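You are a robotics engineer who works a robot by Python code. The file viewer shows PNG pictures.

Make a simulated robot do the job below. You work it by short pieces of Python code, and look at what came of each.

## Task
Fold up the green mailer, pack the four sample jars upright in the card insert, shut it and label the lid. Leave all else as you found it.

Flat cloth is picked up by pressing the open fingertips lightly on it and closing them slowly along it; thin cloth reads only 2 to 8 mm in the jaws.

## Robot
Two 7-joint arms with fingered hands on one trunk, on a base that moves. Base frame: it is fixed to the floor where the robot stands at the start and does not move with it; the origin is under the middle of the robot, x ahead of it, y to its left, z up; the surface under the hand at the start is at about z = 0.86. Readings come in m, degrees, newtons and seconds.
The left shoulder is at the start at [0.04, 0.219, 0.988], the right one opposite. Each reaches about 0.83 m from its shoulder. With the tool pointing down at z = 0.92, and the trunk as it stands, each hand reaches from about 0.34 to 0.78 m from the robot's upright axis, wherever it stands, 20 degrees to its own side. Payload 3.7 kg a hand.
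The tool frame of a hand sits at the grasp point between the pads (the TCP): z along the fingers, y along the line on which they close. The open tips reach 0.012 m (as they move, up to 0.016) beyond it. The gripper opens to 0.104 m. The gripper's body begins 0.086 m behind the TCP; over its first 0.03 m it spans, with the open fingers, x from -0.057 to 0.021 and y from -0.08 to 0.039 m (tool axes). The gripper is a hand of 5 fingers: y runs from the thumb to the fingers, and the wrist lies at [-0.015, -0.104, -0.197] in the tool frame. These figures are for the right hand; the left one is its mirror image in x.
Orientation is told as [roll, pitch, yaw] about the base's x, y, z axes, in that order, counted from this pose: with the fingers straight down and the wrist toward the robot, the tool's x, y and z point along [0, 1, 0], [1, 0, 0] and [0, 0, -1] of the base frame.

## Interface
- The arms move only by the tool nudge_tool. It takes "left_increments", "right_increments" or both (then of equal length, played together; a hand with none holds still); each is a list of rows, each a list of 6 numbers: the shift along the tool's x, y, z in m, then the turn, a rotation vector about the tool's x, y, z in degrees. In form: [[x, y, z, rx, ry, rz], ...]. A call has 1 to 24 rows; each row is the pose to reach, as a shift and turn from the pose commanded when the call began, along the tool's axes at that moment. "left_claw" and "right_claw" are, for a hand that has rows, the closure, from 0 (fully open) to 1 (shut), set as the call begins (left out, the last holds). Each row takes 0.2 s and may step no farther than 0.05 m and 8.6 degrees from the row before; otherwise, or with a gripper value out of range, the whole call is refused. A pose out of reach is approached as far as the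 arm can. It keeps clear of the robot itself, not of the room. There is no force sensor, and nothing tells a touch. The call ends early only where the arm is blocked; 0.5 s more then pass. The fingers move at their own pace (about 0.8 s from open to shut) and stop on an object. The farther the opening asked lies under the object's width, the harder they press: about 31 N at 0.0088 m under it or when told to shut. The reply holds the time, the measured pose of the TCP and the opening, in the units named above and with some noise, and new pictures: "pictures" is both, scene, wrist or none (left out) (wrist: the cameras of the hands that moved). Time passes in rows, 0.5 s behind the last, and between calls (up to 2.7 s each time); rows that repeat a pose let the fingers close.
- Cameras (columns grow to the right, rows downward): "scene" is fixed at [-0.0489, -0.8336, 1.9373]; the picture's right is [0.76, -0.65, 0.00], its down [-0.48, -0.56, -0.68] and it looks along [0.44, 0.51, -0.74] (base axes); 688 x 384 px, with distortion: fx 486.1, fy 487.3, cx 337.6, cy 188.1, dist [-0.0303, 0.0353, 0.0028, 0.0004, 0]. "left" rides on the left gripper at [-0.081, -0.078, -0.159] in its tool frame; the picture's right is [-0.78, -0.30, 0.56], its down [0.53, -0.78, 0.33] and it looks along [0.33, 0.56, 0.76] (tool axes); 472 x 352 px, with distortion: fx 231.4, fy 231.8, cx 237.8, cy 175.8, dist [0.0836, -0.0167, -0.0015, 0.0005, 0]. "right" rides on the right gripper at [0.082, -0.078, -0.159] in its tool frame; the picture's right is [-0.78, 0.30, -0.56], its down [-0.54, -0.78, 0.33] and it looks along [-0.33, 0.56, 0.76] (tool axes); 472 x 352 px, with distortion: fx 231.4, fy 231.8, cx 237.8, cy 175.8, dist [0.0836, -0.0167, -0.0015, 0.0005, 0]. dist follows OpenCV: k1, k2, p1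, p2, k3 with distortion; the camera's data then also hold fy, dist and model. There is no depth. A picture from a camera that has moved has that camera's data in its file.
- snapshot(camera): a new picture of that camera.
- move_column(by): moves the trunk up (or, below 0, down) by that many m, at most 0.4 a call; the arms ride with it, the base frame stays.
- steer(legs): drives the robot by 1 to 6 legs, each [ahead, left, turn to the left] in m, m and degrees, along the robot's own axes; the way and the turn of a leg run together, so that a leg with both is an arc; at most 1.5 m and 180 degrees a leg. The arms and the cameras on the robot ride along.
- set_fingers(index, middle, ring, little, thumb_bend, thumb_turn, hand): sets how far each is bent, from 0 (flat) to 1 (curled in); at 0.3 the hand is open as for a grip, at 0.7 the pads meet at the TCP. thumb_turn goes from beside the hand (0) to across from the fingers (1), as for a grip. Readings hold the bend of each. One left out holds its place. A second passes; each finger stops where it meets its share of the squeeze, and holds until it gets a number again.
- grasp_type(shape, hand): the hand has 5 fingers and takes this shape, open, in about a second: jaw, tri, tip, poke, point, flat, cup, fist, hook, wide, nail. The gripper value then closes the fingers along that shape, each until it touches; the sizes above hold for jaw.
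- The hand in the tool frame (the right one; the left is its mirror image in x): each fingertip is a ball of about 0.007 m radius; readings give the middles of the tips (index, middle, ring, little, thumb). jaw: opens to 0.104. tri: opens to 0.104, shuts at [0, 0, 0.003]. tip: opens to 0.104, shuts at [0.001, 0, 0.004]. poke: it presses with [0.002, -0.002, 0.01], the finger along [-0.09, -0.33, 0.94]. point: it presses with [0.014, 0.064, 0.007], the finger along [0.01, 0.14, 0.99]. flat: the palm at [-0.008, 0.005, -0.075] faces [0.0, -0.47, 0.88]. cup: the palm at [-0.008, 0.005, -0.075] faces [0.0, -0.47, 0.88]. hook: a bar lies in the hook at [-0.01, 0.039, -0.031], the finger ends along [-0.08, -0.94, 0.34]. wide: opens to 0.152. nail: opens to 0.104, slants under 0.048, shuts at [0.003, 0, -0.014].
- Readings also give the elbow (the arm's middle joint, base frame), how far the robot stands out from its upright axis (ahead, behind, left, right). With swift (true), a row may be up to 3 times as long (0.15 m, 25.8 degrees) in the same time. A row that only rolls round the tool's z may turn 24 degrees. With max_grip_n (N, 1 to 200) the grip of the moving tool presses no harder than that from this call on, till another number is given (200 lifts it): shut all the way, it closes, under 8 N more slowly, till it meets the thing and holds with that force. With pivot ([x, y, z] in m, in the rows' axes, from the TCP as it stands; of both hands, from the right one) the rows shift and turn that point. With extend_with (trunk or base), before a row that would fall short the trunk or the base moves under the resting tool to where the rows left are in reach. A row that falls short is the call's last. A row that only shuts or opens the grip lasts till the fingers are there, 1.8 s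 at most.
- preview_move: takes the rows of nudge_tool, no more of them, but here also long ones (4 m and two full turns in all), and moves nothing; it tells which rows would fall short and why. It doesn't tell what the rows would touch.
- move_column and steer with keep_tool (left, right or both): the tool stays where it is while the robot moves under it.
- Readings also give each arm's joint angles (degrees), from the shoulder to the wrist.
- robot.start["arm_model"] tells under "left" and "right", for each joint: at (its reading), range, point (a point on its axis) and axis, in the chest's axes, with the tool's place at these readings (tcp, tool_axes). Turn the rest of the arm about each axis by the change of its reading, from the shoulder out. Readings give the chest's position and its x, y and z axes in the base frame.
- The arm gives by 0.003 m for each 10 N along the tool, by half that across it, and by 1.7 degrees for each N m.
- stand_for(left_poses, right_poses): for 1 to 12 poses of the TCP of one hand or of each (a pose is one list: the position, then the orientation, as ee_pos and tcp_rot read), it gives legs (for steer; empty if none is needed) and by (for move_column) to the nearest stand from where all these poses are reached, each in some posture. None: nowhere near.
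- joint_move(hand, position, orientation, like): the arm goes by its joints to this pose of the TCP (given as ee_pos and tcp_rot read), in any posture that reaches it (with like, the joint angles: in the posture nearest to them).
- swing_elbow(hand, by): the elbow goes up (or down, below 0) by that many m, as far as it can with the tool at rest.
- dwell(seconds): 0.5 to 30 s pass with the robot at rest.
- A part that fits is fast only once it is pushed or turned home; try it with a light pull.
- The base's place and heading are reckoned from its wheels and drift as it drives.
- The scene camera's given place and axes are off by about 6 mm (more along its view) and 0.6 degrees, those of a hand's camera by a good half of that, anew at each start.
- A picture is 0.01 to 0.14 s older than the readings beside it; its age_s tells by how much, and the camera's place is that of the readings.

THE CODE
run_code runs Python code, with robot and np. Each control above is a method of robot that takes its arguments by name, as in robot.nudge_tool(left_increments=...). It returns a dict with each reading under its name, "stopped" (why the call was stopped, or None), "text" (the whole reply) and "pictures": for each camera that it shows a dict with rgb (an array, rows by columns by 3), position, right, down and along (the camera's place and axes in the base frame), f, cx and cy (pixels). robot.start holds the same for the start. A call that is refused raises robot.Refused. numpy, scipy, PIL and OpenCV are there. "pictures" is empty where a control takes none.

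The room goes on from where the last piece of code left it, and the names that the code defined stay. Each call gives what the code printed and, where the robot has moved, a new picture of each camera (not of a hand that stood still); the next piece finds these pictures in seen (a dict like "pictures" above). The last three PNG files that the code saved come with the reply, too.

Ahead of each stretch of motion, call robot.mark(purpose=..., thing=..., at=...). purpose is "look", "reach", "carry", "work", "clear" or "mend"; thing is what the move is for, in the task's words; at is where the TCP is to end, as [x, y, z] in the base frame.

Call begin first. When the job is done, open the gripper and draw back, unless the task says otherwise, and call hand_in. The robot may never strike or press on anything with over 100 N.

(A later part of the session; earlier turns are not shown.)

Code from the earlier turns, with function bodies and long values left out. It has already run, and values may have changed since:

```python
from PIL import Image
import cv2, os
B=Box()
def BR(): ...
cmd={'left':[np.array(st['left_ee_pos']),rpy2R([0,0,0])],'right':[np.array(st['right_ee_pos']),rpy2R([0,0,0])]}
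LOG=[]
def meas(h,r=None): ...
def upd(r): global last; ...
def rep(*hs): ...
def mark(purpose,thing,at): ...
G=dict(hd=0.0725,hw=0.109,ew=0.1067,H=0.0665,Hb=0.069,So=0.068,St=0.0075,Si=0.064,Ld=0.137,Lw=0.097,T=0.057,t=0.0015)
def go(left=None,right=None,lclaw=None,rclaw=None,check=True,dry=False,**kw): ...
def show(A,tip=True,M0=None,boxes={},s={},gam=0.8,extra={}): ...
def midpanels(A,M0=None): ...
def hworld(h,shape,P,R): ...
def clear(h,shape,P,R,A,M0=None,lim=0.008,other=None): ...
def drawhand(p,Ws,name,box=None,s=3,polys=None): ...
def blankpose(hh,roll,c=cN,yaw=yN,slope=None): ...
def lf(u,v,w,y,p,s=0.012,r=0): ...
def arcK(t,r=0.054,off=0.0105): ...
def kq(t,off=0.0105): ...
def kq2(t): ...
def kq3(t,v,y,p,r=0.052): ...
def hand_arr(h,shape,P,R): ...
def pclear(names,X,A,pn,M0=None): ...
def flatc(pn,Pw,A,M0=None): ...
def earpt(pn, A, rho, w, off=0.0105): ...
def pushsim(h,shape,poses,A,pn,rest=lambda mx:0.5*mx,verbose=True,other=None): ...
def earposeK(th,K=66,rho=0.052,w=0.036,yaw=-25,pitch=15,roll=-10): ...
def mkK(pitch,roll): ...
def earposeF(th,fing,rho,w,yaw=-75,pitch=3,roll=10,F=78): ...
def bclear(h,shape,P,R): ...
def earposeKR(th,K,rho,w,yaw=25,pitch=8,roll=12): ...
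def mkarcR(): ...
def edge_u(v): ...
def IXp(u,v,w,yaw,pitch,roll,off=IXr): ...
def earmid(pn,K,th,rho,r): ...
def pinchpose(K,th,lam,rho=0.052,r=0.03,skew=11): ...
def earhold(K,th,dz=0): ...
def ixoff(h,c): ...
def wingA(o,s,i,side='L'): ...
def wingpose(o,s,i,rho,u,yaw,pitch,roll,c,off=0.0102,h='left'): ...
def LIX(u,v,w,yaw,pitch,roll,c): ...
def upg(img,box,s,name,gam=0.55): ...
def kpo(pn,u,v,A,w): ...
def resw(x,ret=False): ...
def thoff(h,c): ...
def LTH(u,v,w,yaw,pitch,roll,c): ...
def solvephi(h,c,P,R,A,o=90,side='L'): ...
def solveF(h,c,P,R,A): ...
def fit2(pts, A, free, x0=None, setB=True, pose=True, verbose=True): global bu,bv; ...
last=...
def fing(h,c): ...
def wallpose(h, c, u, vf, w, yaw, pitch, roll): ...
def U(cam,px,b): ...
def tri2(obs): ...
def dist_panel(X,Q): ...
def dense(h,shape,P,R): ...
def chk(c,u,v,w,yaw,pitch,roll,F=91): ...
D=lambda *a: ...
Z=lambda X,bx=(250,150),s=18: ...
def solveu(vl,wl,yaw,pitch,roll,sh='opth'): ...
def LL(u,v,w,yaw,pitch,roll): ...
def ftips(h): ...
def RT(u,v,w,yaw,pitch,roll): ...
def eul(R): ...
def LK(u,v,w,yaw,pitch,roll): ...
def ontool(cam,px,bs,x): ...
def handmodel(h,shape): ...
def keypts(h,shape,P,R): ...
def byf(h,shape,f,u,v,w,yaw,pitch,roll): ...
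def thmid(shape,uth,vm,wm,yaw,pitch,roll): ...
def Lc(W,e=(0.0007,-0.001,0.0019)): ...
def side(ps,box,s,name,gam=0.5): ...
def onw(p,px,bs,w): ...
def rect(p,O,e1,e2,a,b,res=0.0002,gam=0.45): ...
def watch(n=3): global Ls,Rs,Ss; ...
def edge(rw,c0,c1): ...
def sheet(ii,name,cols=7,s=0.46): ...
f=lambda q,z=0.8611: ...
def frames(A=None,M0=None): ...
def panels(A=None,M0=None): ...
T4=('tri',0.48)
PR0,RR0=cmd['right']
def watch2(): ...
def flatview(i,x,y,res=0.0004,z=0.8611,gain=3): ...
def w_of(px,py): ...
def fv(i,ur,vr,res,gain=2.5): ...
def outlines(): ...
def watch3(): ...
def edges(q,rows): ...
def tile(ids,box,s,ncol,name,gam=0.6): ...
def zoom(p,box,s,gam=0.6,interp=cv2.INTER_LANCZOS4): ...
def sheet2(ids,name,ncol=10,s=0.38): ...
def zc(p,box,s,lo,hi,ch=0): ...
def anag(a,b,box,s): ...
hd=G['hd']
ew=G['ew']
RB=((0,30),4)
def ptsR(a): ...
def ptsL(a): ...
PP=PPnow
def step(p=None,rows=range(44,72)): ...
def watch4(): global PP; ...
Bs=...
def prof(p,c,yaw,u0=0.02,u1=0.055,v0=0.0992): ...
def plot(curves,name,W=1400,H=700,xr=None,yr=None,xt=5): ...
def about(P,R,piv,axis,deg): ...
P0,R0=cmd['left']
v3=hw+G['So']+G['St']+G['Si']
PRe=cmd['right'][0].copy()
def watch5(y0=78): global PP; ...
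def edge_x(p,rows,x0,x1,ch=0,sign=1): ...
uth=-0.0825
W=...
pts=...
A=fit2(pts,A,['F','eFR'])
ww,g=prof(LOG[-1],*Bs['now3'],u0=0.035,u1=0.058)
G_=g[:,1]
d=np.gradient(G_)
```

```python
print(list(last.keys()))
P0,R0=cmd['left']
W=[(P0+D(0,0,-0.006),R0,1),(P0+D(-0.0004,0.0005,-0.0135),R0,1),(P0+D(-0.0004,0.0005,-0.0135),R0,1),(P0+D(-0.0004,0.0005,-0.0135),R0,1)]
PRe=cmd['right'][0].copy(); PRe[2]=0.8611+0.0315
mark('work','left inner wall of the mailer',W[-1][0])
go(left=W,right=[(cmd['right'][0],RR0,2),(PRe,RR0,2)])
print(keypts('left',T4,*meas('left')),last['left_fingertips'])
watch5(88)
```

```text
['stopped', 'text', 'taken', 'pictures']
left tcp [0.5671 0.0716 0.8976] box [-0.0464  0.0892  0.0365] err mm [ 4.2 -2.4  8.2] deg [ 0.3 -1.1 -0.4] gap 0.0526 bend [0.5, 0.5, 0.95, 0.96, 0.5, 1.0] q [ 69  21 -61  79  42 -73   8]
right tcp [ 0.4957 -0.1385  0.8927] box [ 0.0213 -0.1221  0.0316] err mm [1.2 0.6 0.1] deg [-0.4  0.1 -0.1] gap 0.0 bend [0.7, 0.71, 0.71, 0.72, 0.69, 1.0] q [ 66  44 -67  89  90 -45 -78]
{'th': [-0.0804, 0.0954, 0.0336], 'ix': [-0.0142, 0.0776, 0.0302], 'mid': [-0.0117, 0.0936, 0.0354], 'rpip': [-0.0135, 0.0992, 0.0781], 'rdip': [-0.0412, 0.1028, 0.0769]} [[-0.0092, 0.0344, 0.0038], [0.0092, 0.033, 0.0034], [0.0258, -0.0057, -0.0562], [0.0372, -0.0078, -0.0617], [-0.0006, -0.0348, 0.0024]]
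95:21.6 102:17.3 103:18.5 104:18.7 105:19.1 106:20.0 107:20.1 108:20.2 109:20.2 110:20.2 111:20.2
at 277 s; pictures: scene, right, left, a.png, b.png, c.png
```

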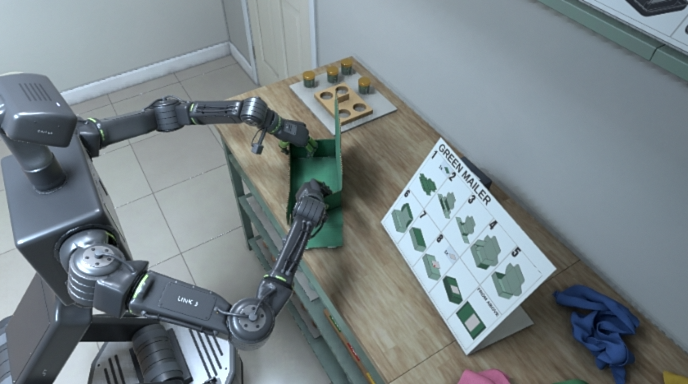

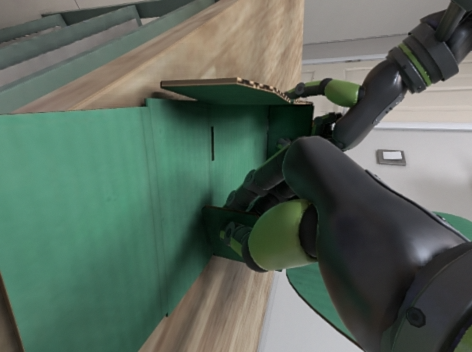

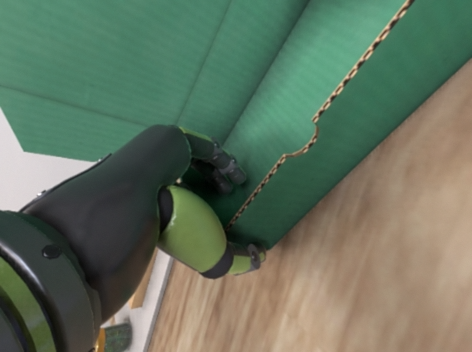

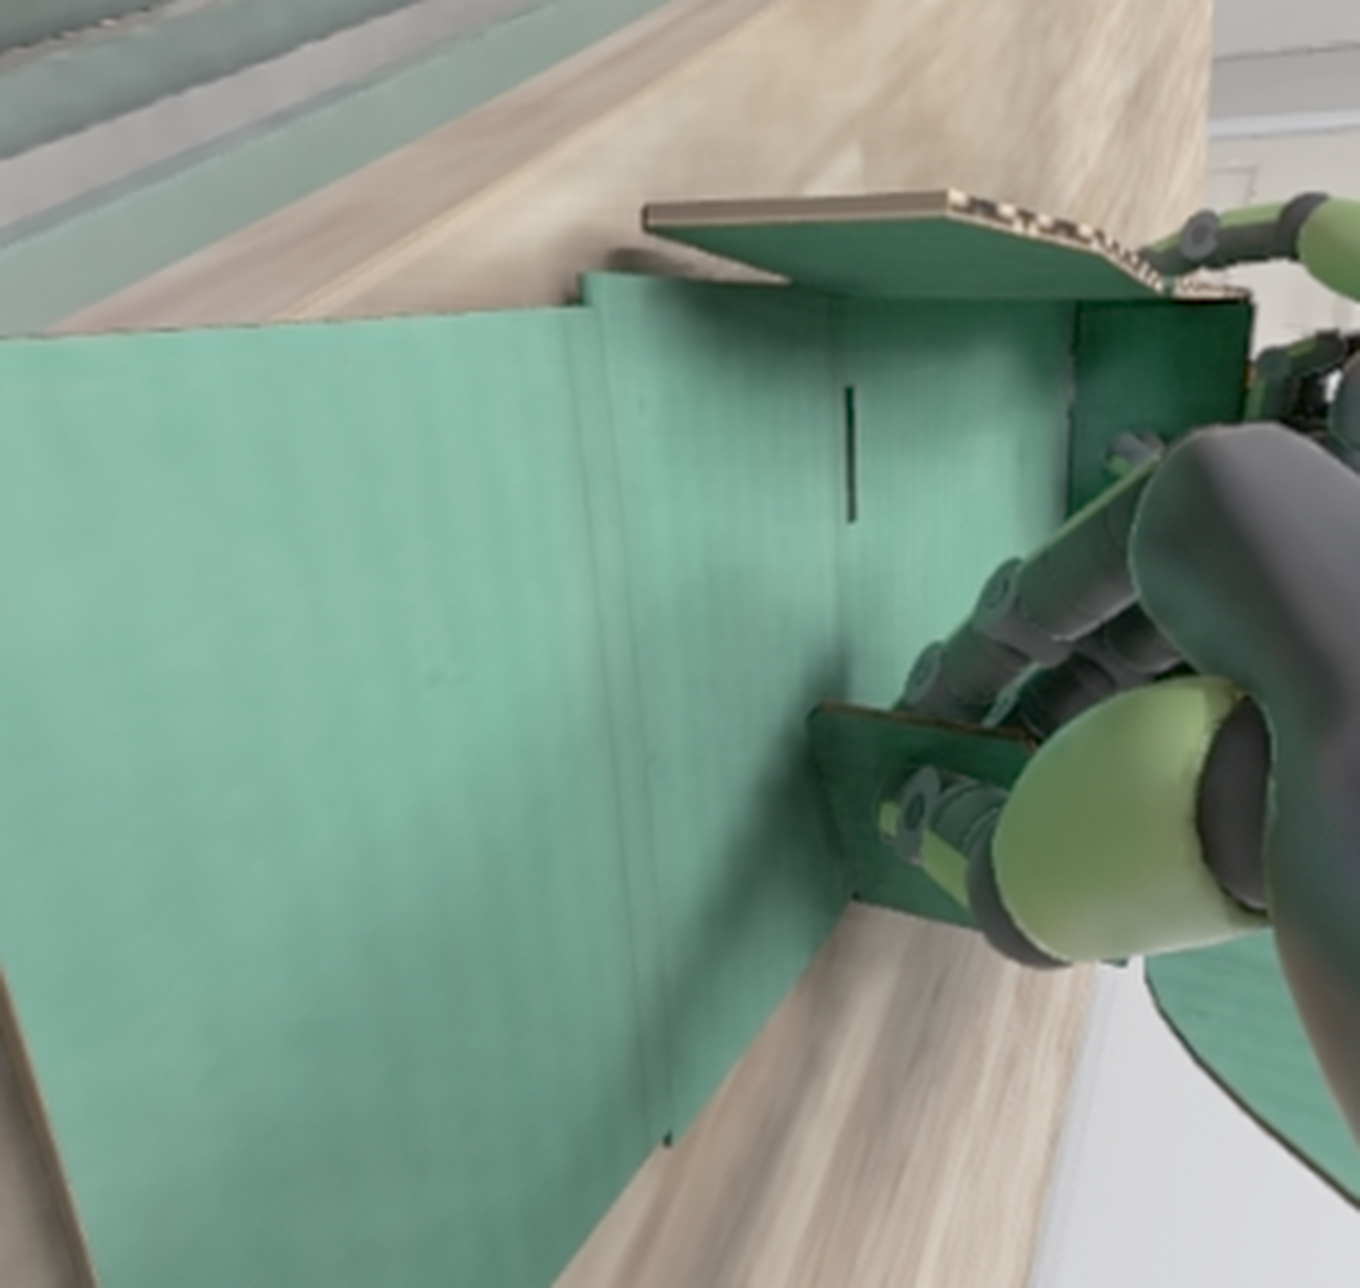

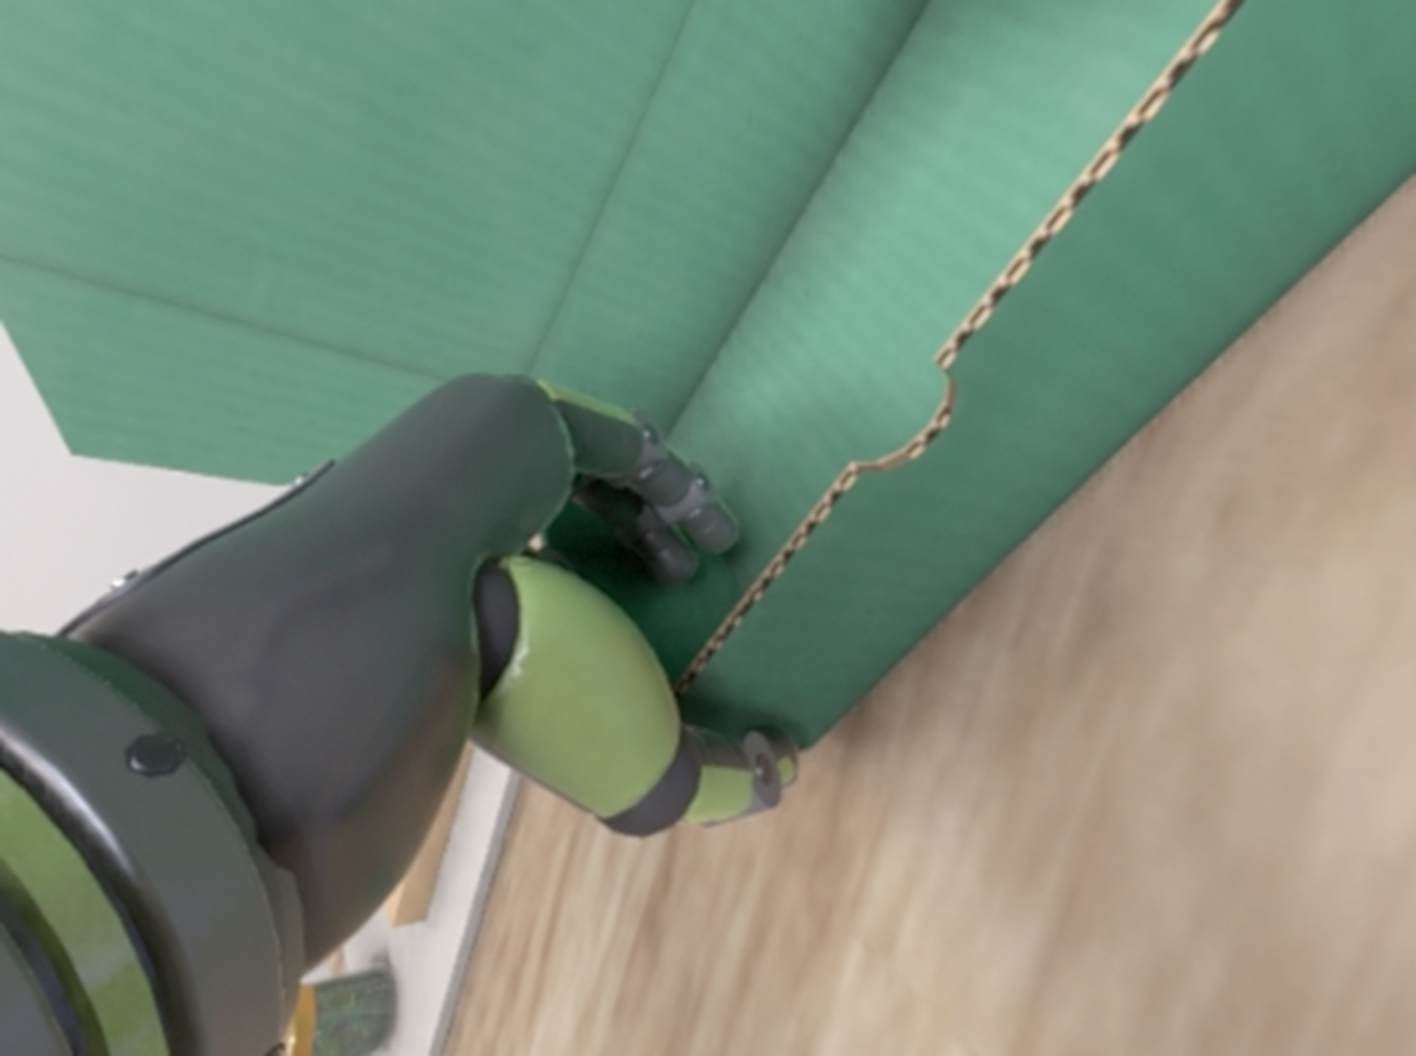

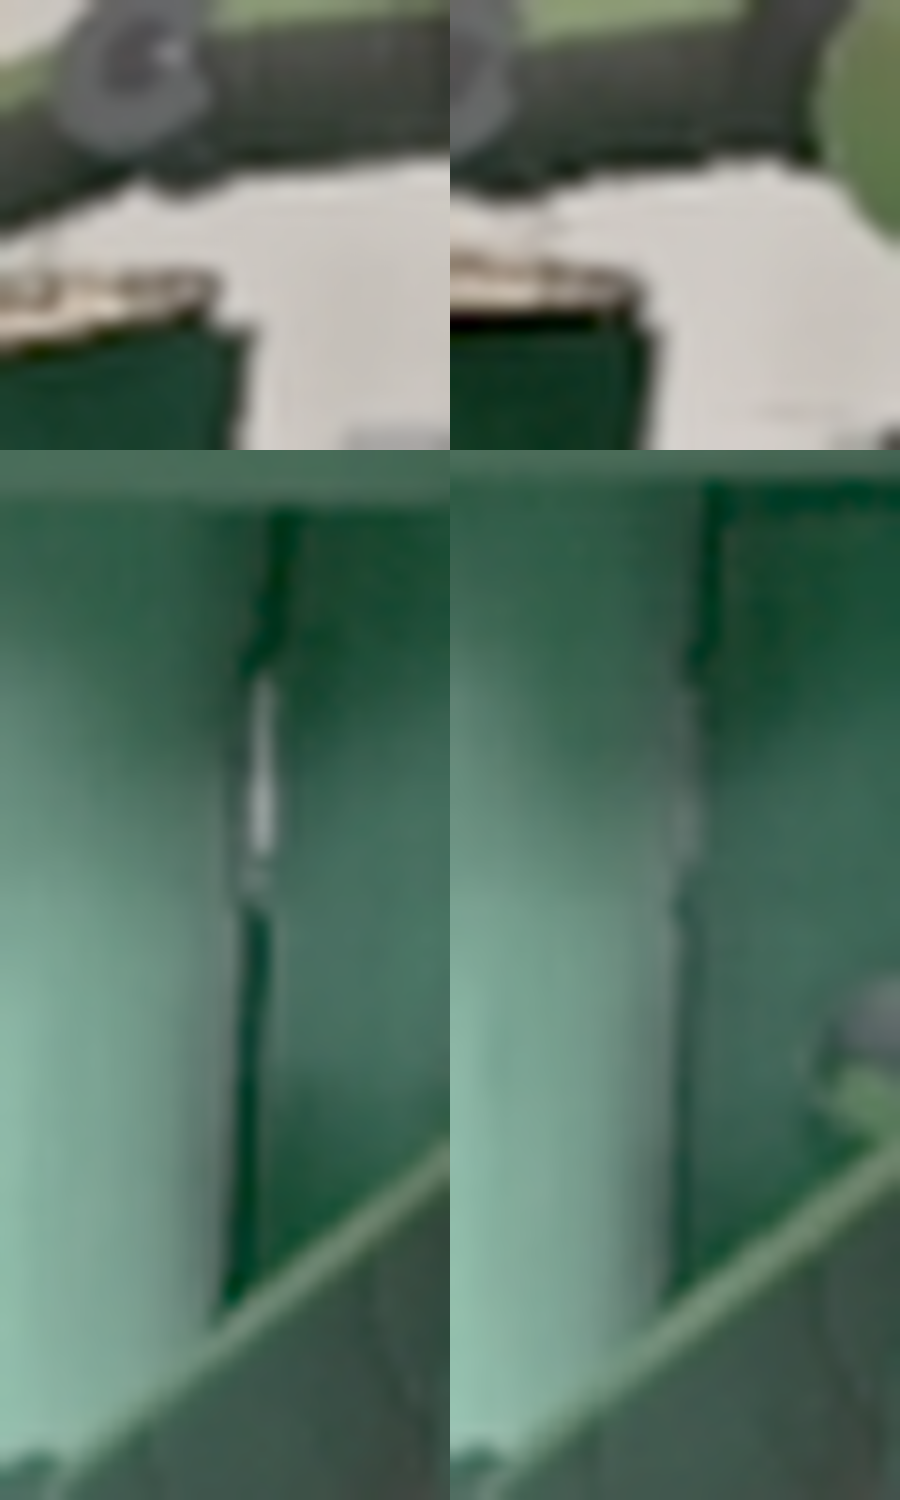

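```python
P0,R0=cmd['left']; kn=hworld('left',T4,P0,R0)['ring'][8,:3]
def kpose(dr,dp,dw,dv=None,du=None):
    P,R=about(P0,R0,kn,BR()[:,0],dr); P,R=about(P,R,kn,BR()[:,1],dp)
    return P+D(du if du is not None else 0.1*dw,dv if dv is not None else -0.16*dw,dw),R
W=[kpose(1.0,0.8,-0.005)+(1,),kpose(2.5,1.8,-0.012)+(1,),kpose(2.5,1.8,-0.012)+(1,)]
print(eul(W[-1][1]),keypts('left',T4,*W[-1][:2]))
mark('work','left inner wall of the mailer',W[-1][0])
go(left=W)
print(keypts('left',T4,*meas('left')),last['left_fingertips']); rep('right')
watch5(88)
```

```text
[-8.4 -3.1 19.7] {'th': [-0.0872, 0.1013, 0.015], 'ix': [-0.0212, 0.0842, 0.0075], 'mid': [-0.0186, 0.0999, 0.0133], 'rpip': [-0.0182, 0.1039, 0.0562], 'rdip': [-0.046, 0.1074, 0.0564]}
left tcp [0.5688 0.0751 0.8825] box [-0.0471  0.0931  0.0214] err mm [ 6.  -2.2  5.5] deg [ 0.8 -0.8 -0.5] gap 0.0535 bend [0.5, 0.49, 0.94, 0.96, 0.5, 1.0] q [ 69  21 -63  78  41 -73   8]
{'th': [-0.0812, 0.0994, 0.0201], 'ix': [-0.0152, 0.0818, 0.0133], 'mid': [-0.0125, 0.0975, 0.0193], 'rpip': [-0.0127, 0.1009, 0.0623], 'rdip': [-0.0405, 0.1046, 0.0622]} [[-0.0092, 0.0344, 0.0038], [0.009, 0.0343, 0.004], [0.025, -0.007, -0.0537], [0.0372, -0.0078, -0.0617], [-0.0006, -0.0348, 0.0024]]
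right tcp [ 0.4958 -0.1384  0.8929] box [ 0.0213 -0.122   0.0318] err mm [1.2 0.7 0.3] deg [-0.4  0.2 -0.1] gap 0.0 bend [0.71, 0.71, 0.71, 0.73, 0.69, 1.0] q [ 66  44 -67  89  91 -45 -78]
109:17.1 110:17.7 111:18.6
at 278 s; pictures: scene, left, a.png, b.png, c.png
```

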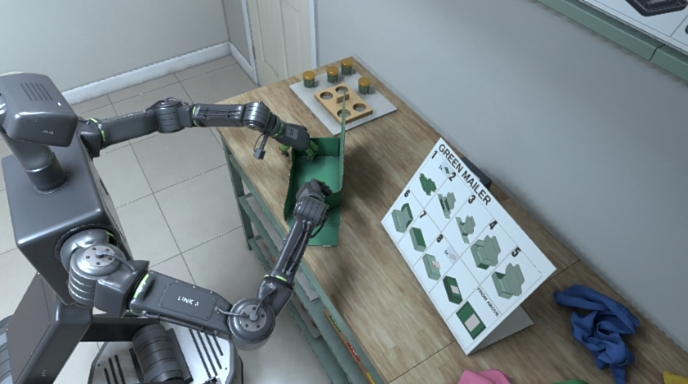

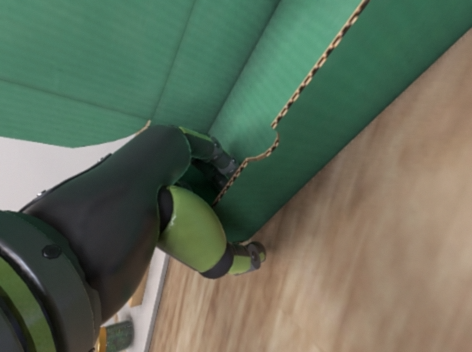

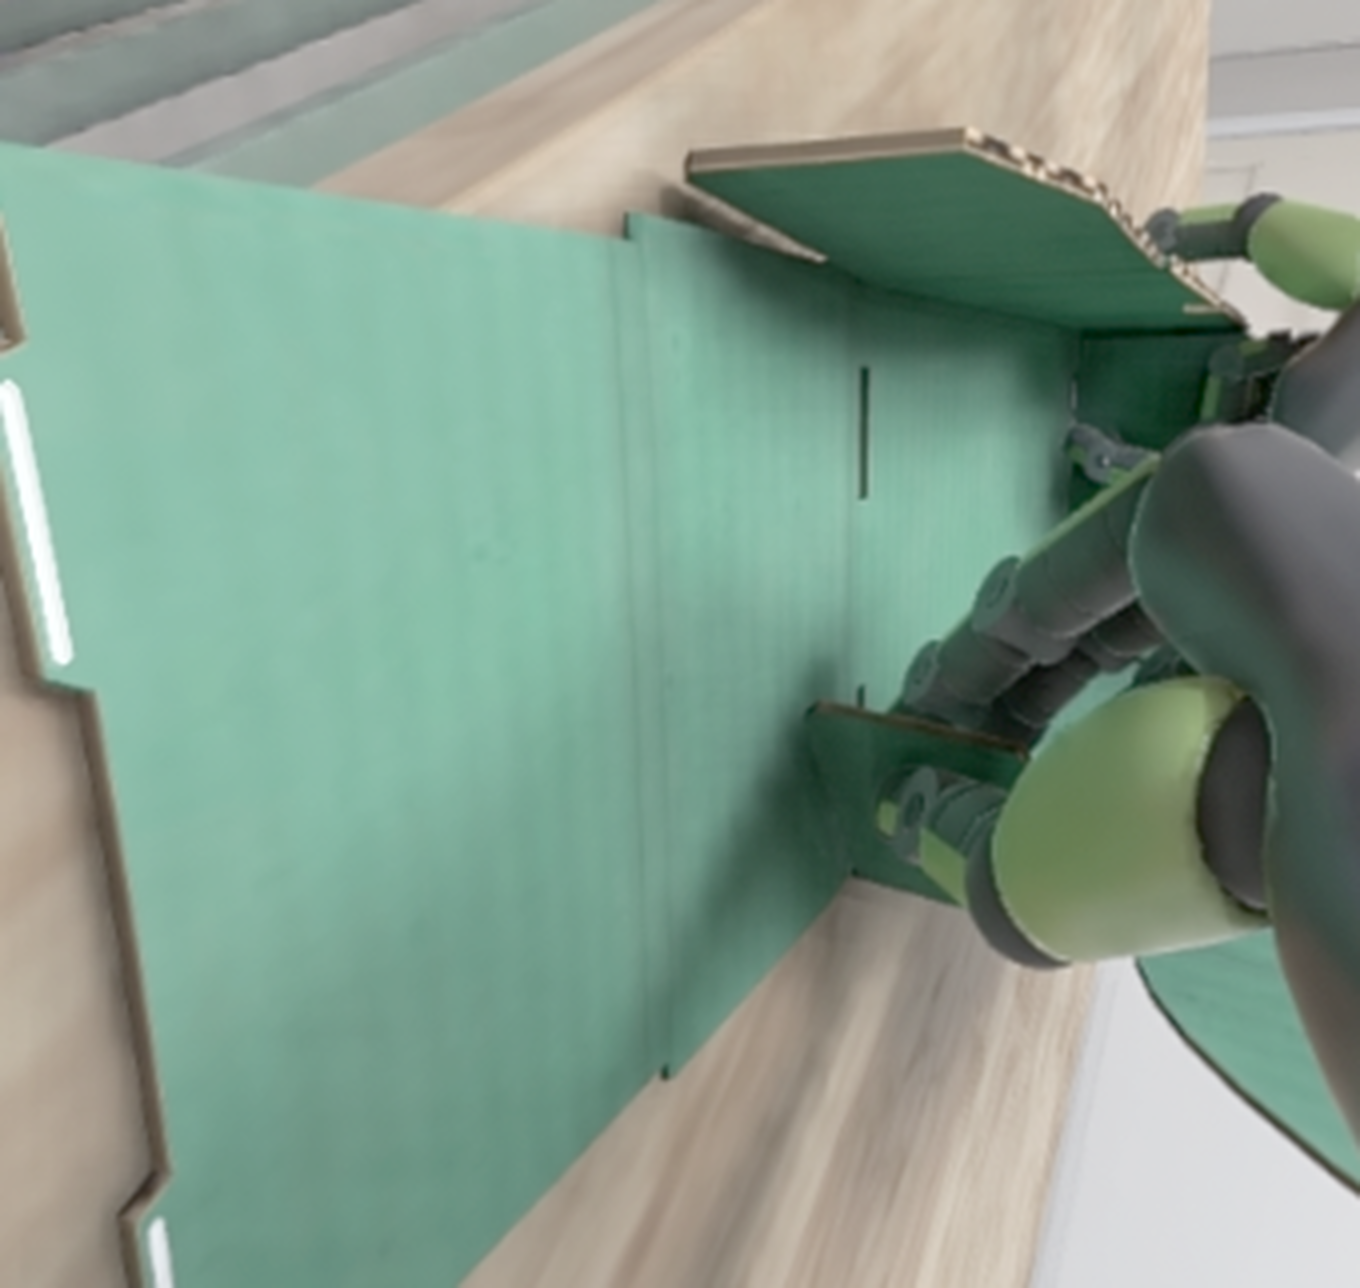

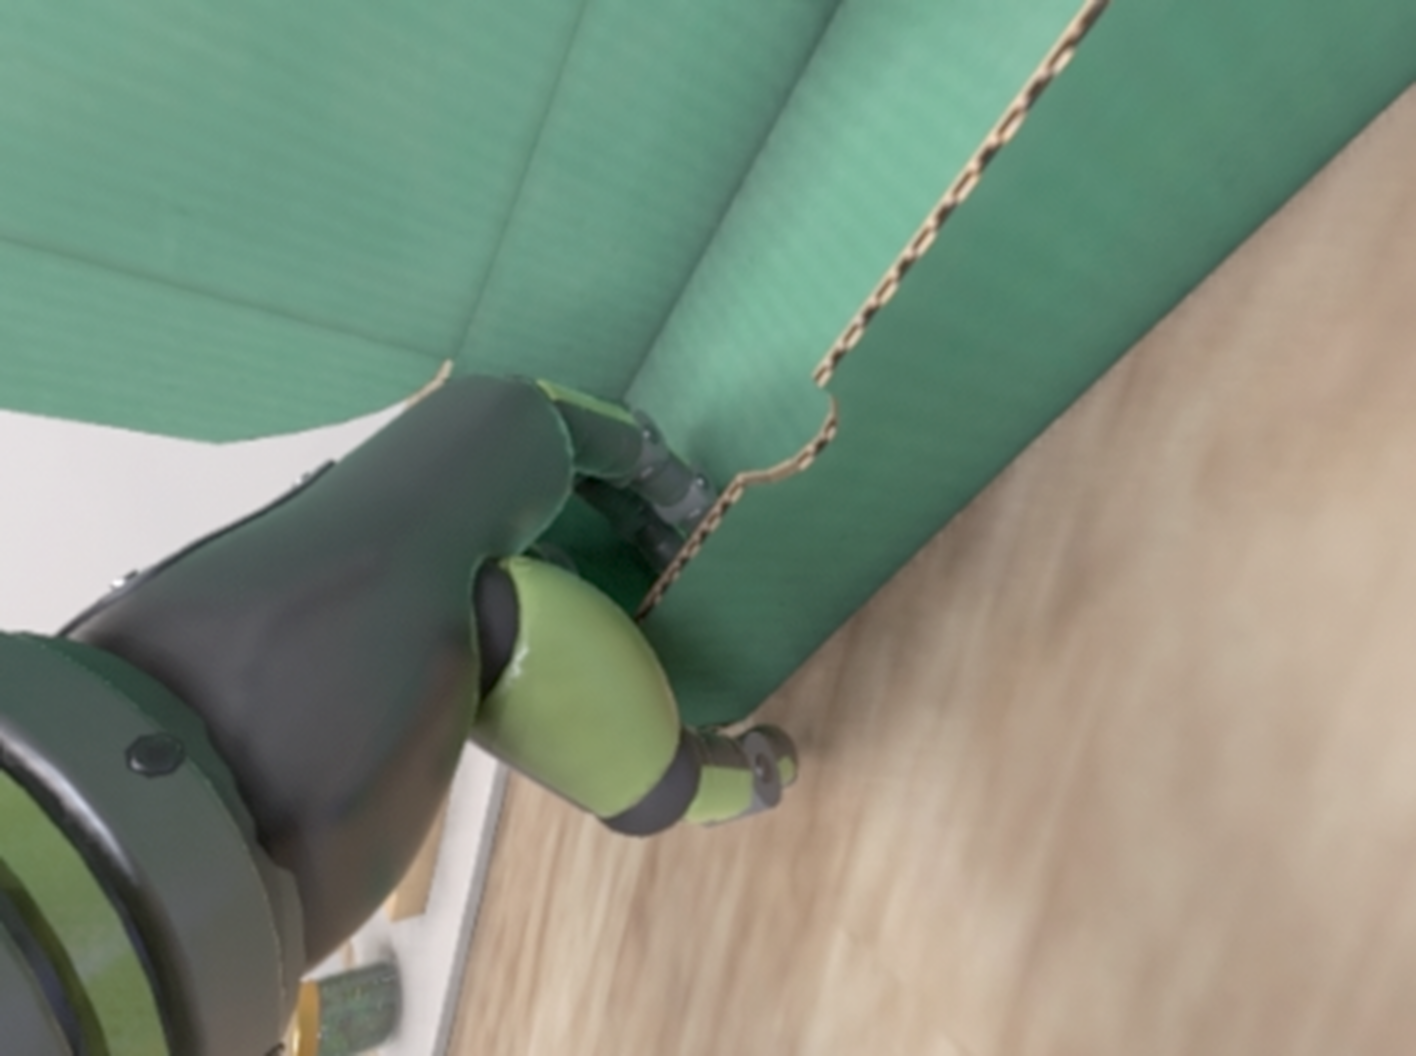

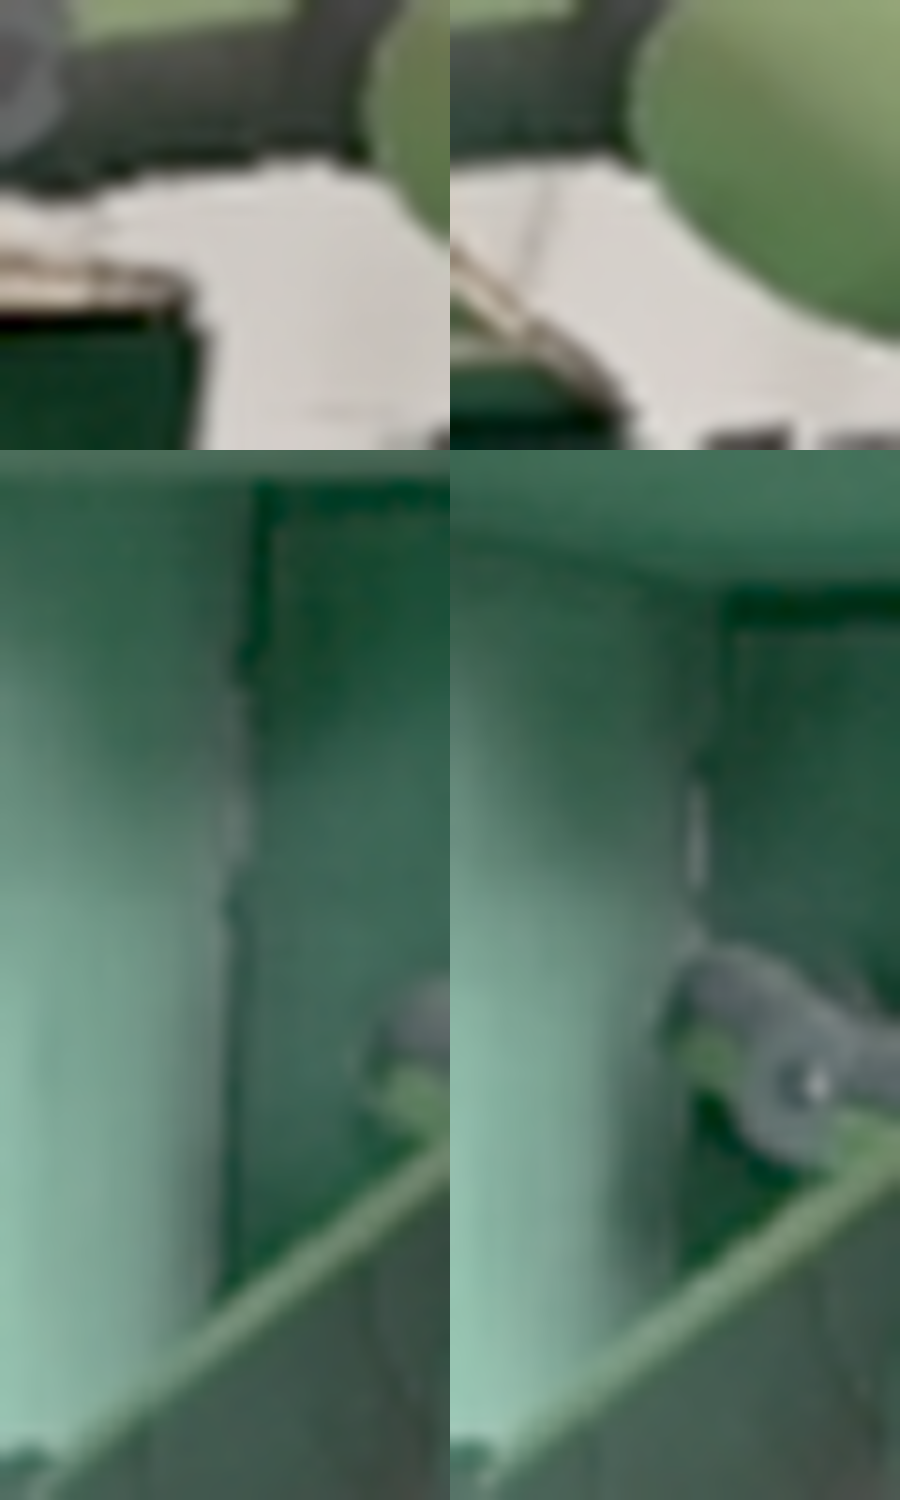

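```python
Rs=[p for p in LOG if p['cam']=='right'][-3:]
for q,rows in zip(Rs,(range(108,114),range(107,114),range(115,121))):
    print(np.round(q['rgb'][rows.start:rows.stop,263:278,1].astype(float).mean(0)).astype(int), np.round(q['rgb'][rows.start:rows.stop,263:278,0].astype(float).mean(0)).astype(int))
Image.fromarray(np.hstack([zoom(q,(258,104,282,144),20,0.45,cv2.INTER_NEAREST) for q in Rs])).save('a.png')
Image.fromarray(zoom(Rs[-1],(0,100,60,220),10,0.9)).save('b.png')
```

```text
[31 29 26 23 21 19 14 10 13 17 18 18 20 20 20] [9 8 6 6 4 4 2 0 1 4 3 3 3 3 2]
[31 28 25 24 21 15 11 16 18 17 18 19 20 20 21] [9 8 7 7 7 3 0 4 3 2 2 2 3 3 3]
[29 27 24 21 19 19 18 15 17 16 16 17 18 18 19] [9 8 7 6 4 5 5 2 4 2 2 3 4 4 3]
at 278 s; pictures: a.png, b.png
```

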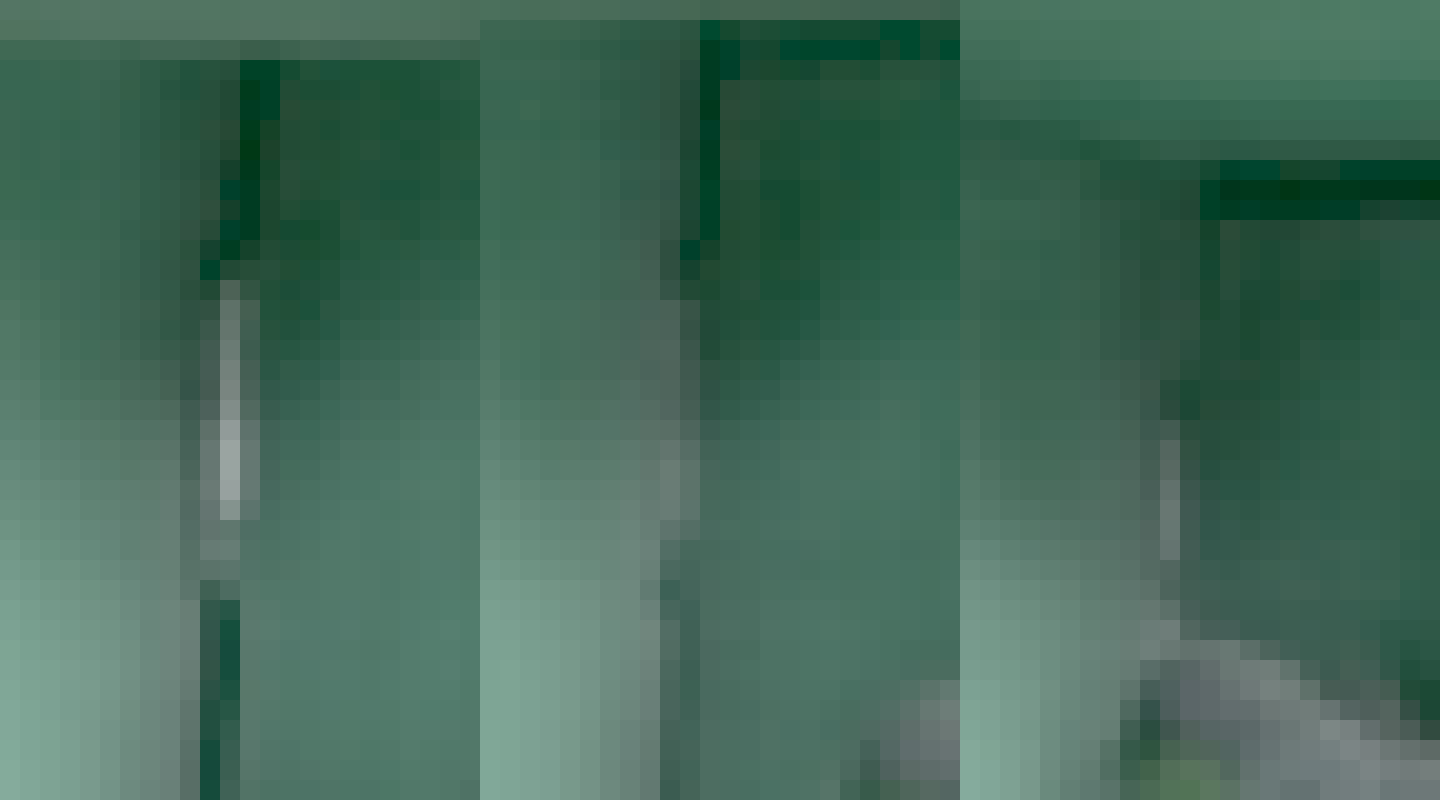

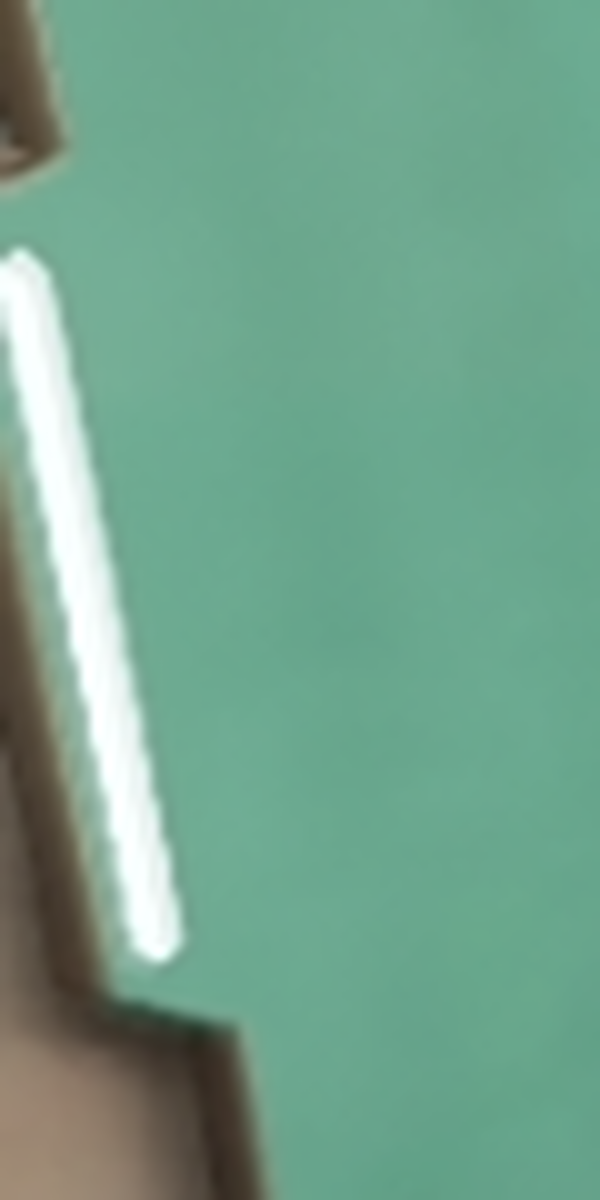

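```python
P0,R0=cmd['left']
W=[(P0+D(0.002,-0.003,0.003),R0,1),(P0+D(0.003,-0.005,0.009),R0,1),(P0+D(0.004,-0.008,0.021),R0,1)]
mark('clear','left inner wall of the mailer',W[-1][0])
go(left=W)
print(keypts('left',T4,*meas('left')))
watch5(92)
```

```text
left tcp [0.5645 0.0694 0.8996] box [-0.0472  0.0859  0.0385] err mm [ 1.9 -1.4  1.6] deg [ 0.1 -0.1 -0.2] gap 0.0532 bend [0.5, 0.5, 0.95, 0.96, 0.5, 1.0] q [ 71  20 -62  78  42 -76   8]
{'th': [-0.0813, 0.0921, 0.0376], 'ix': [-0.0153, 0.0747, 0.0302], 'mid': [-0.0126, 0.0905, 0.0359], 'rpip': [-0.0123, 0.0944, 0.0788], 'rdip': [-0.0401, 0.0979, 0.0791]}
at 280 s; pictures: scene, left, a.png, b.png, c.png
```

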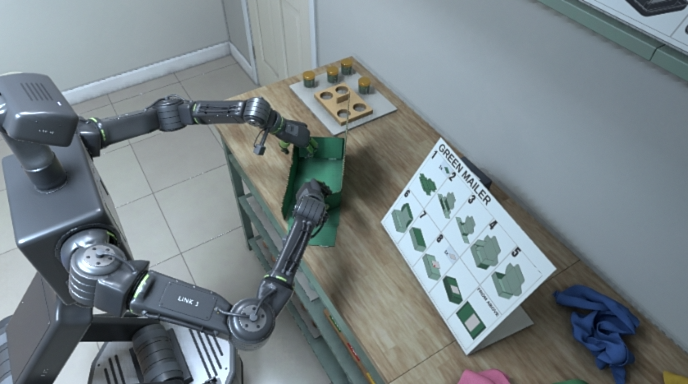

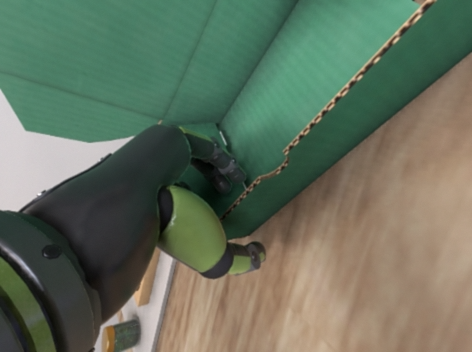

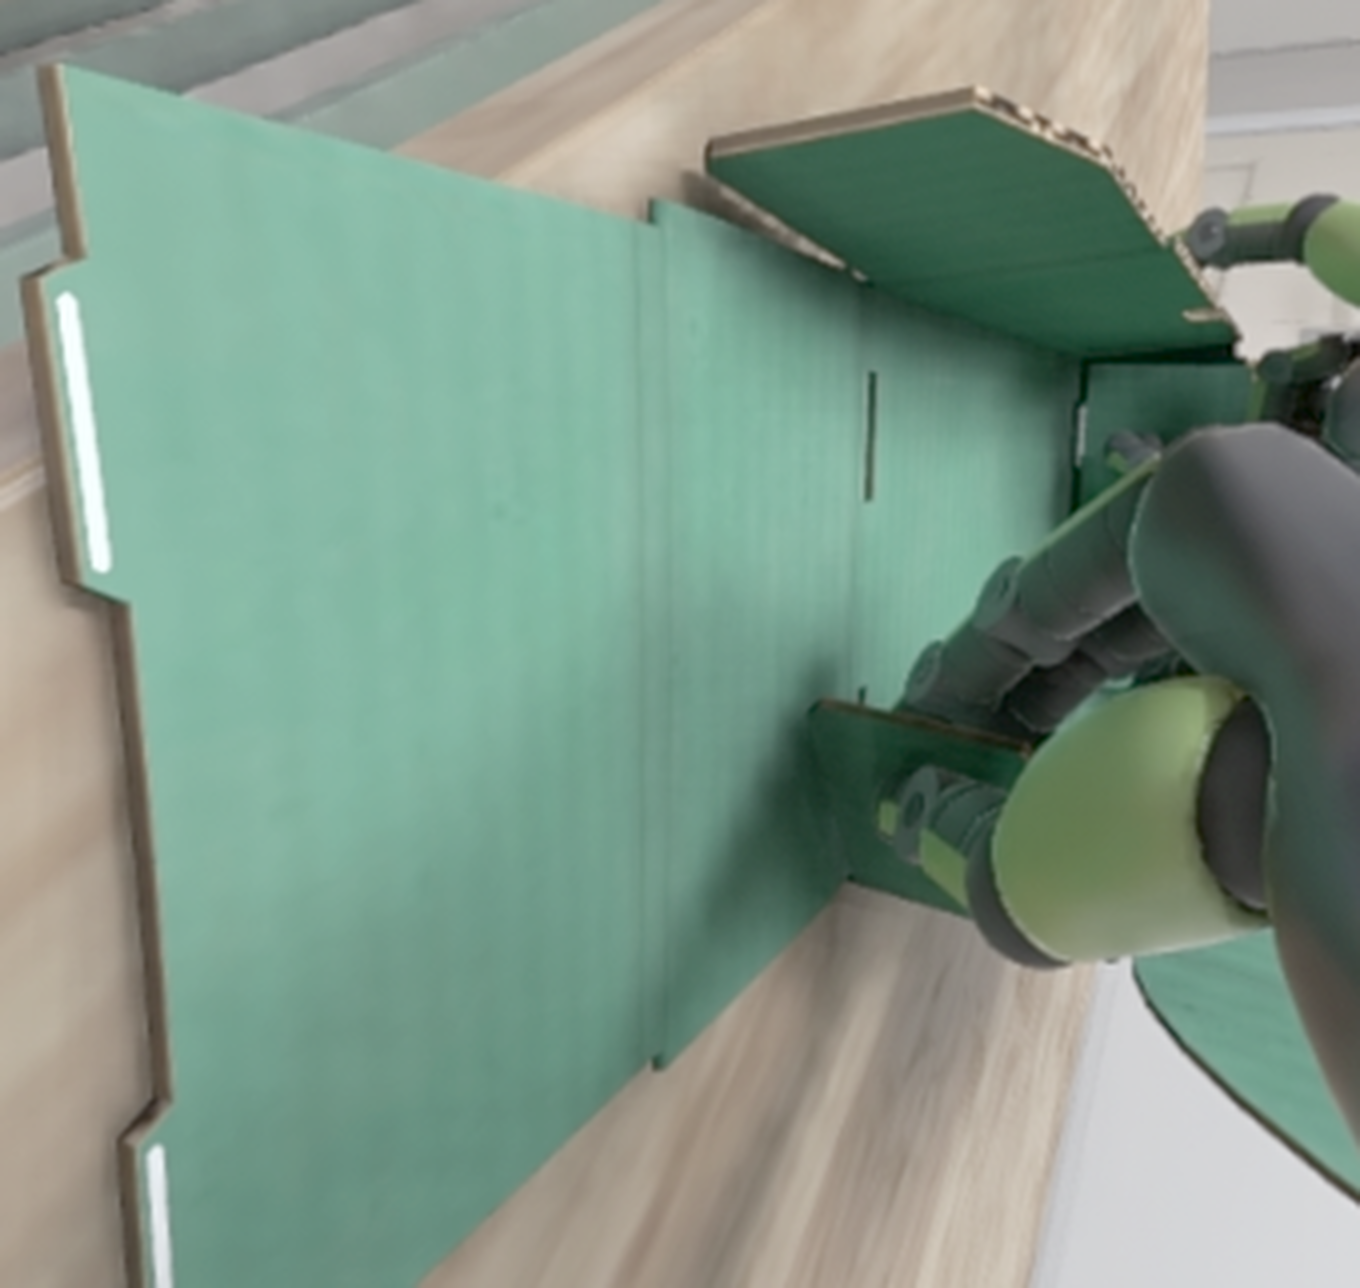

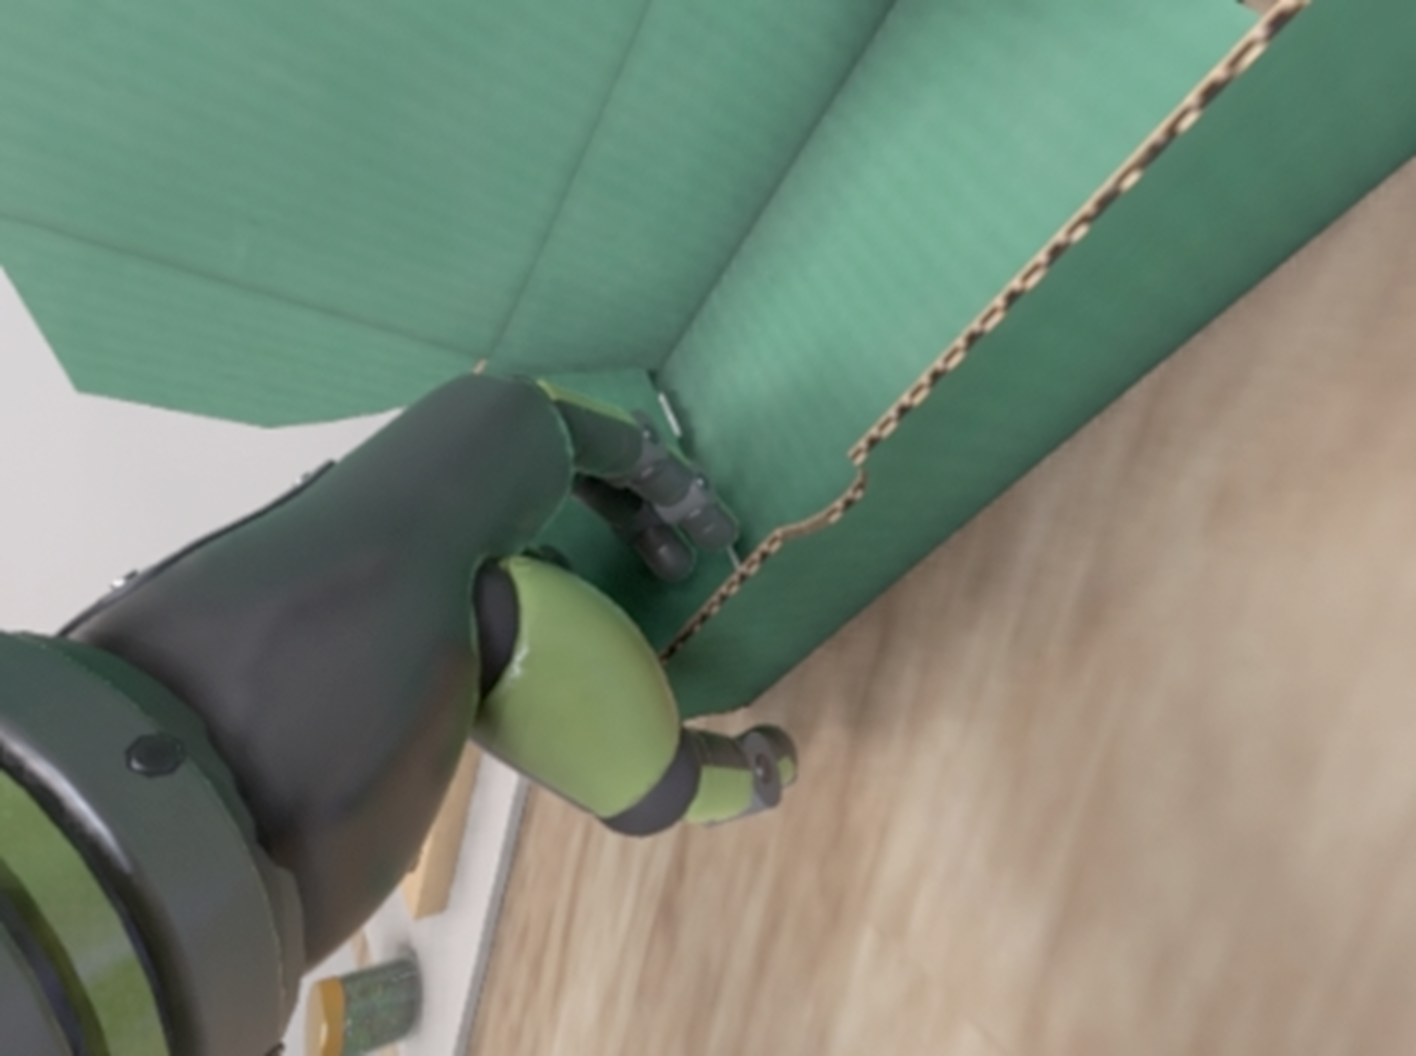

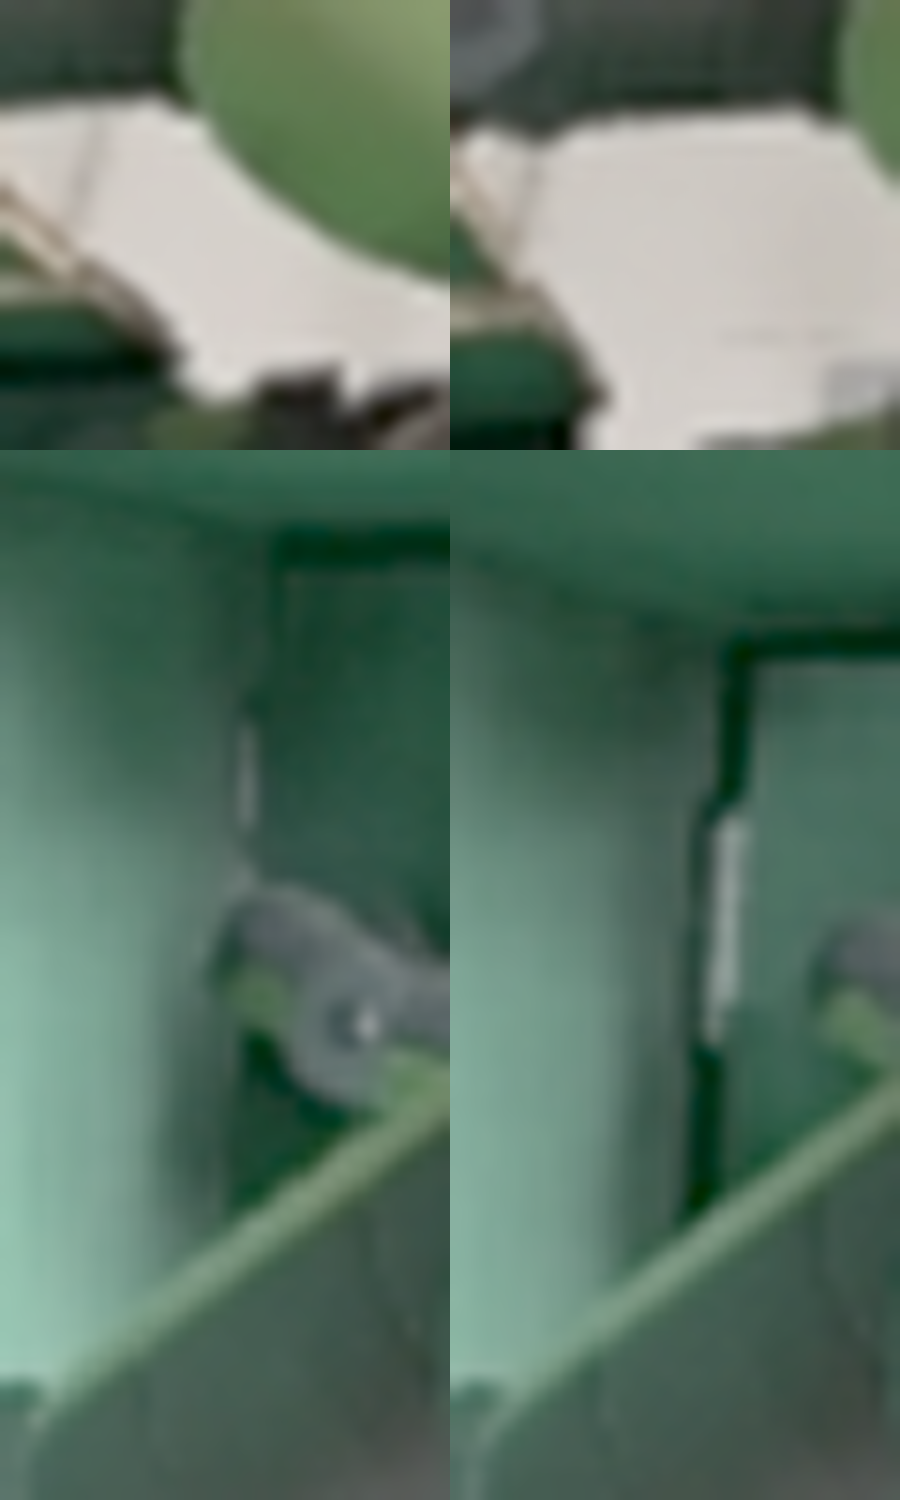

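```python
p=PP['right']
Image.fromarray(zoom(p,(296,104,326,140),32,0.55)).save('a.png')
step(rows=range(112,136))
ids=[263,266,269,314,317]
Image.fromarray(np.hstack([zoom(LOG[i],(290,0,335,70),8,0.6) for i in ids])).save('b.png')
Image.fromarray(np.hstack([zoom(LOG[i],(0,0,472,352),2,0.7) for i in (264,267)])).save('c.png')
```

```text
119:18.7 120:19.8
at 280 s; pictures: a.png, b.png, c.png
```

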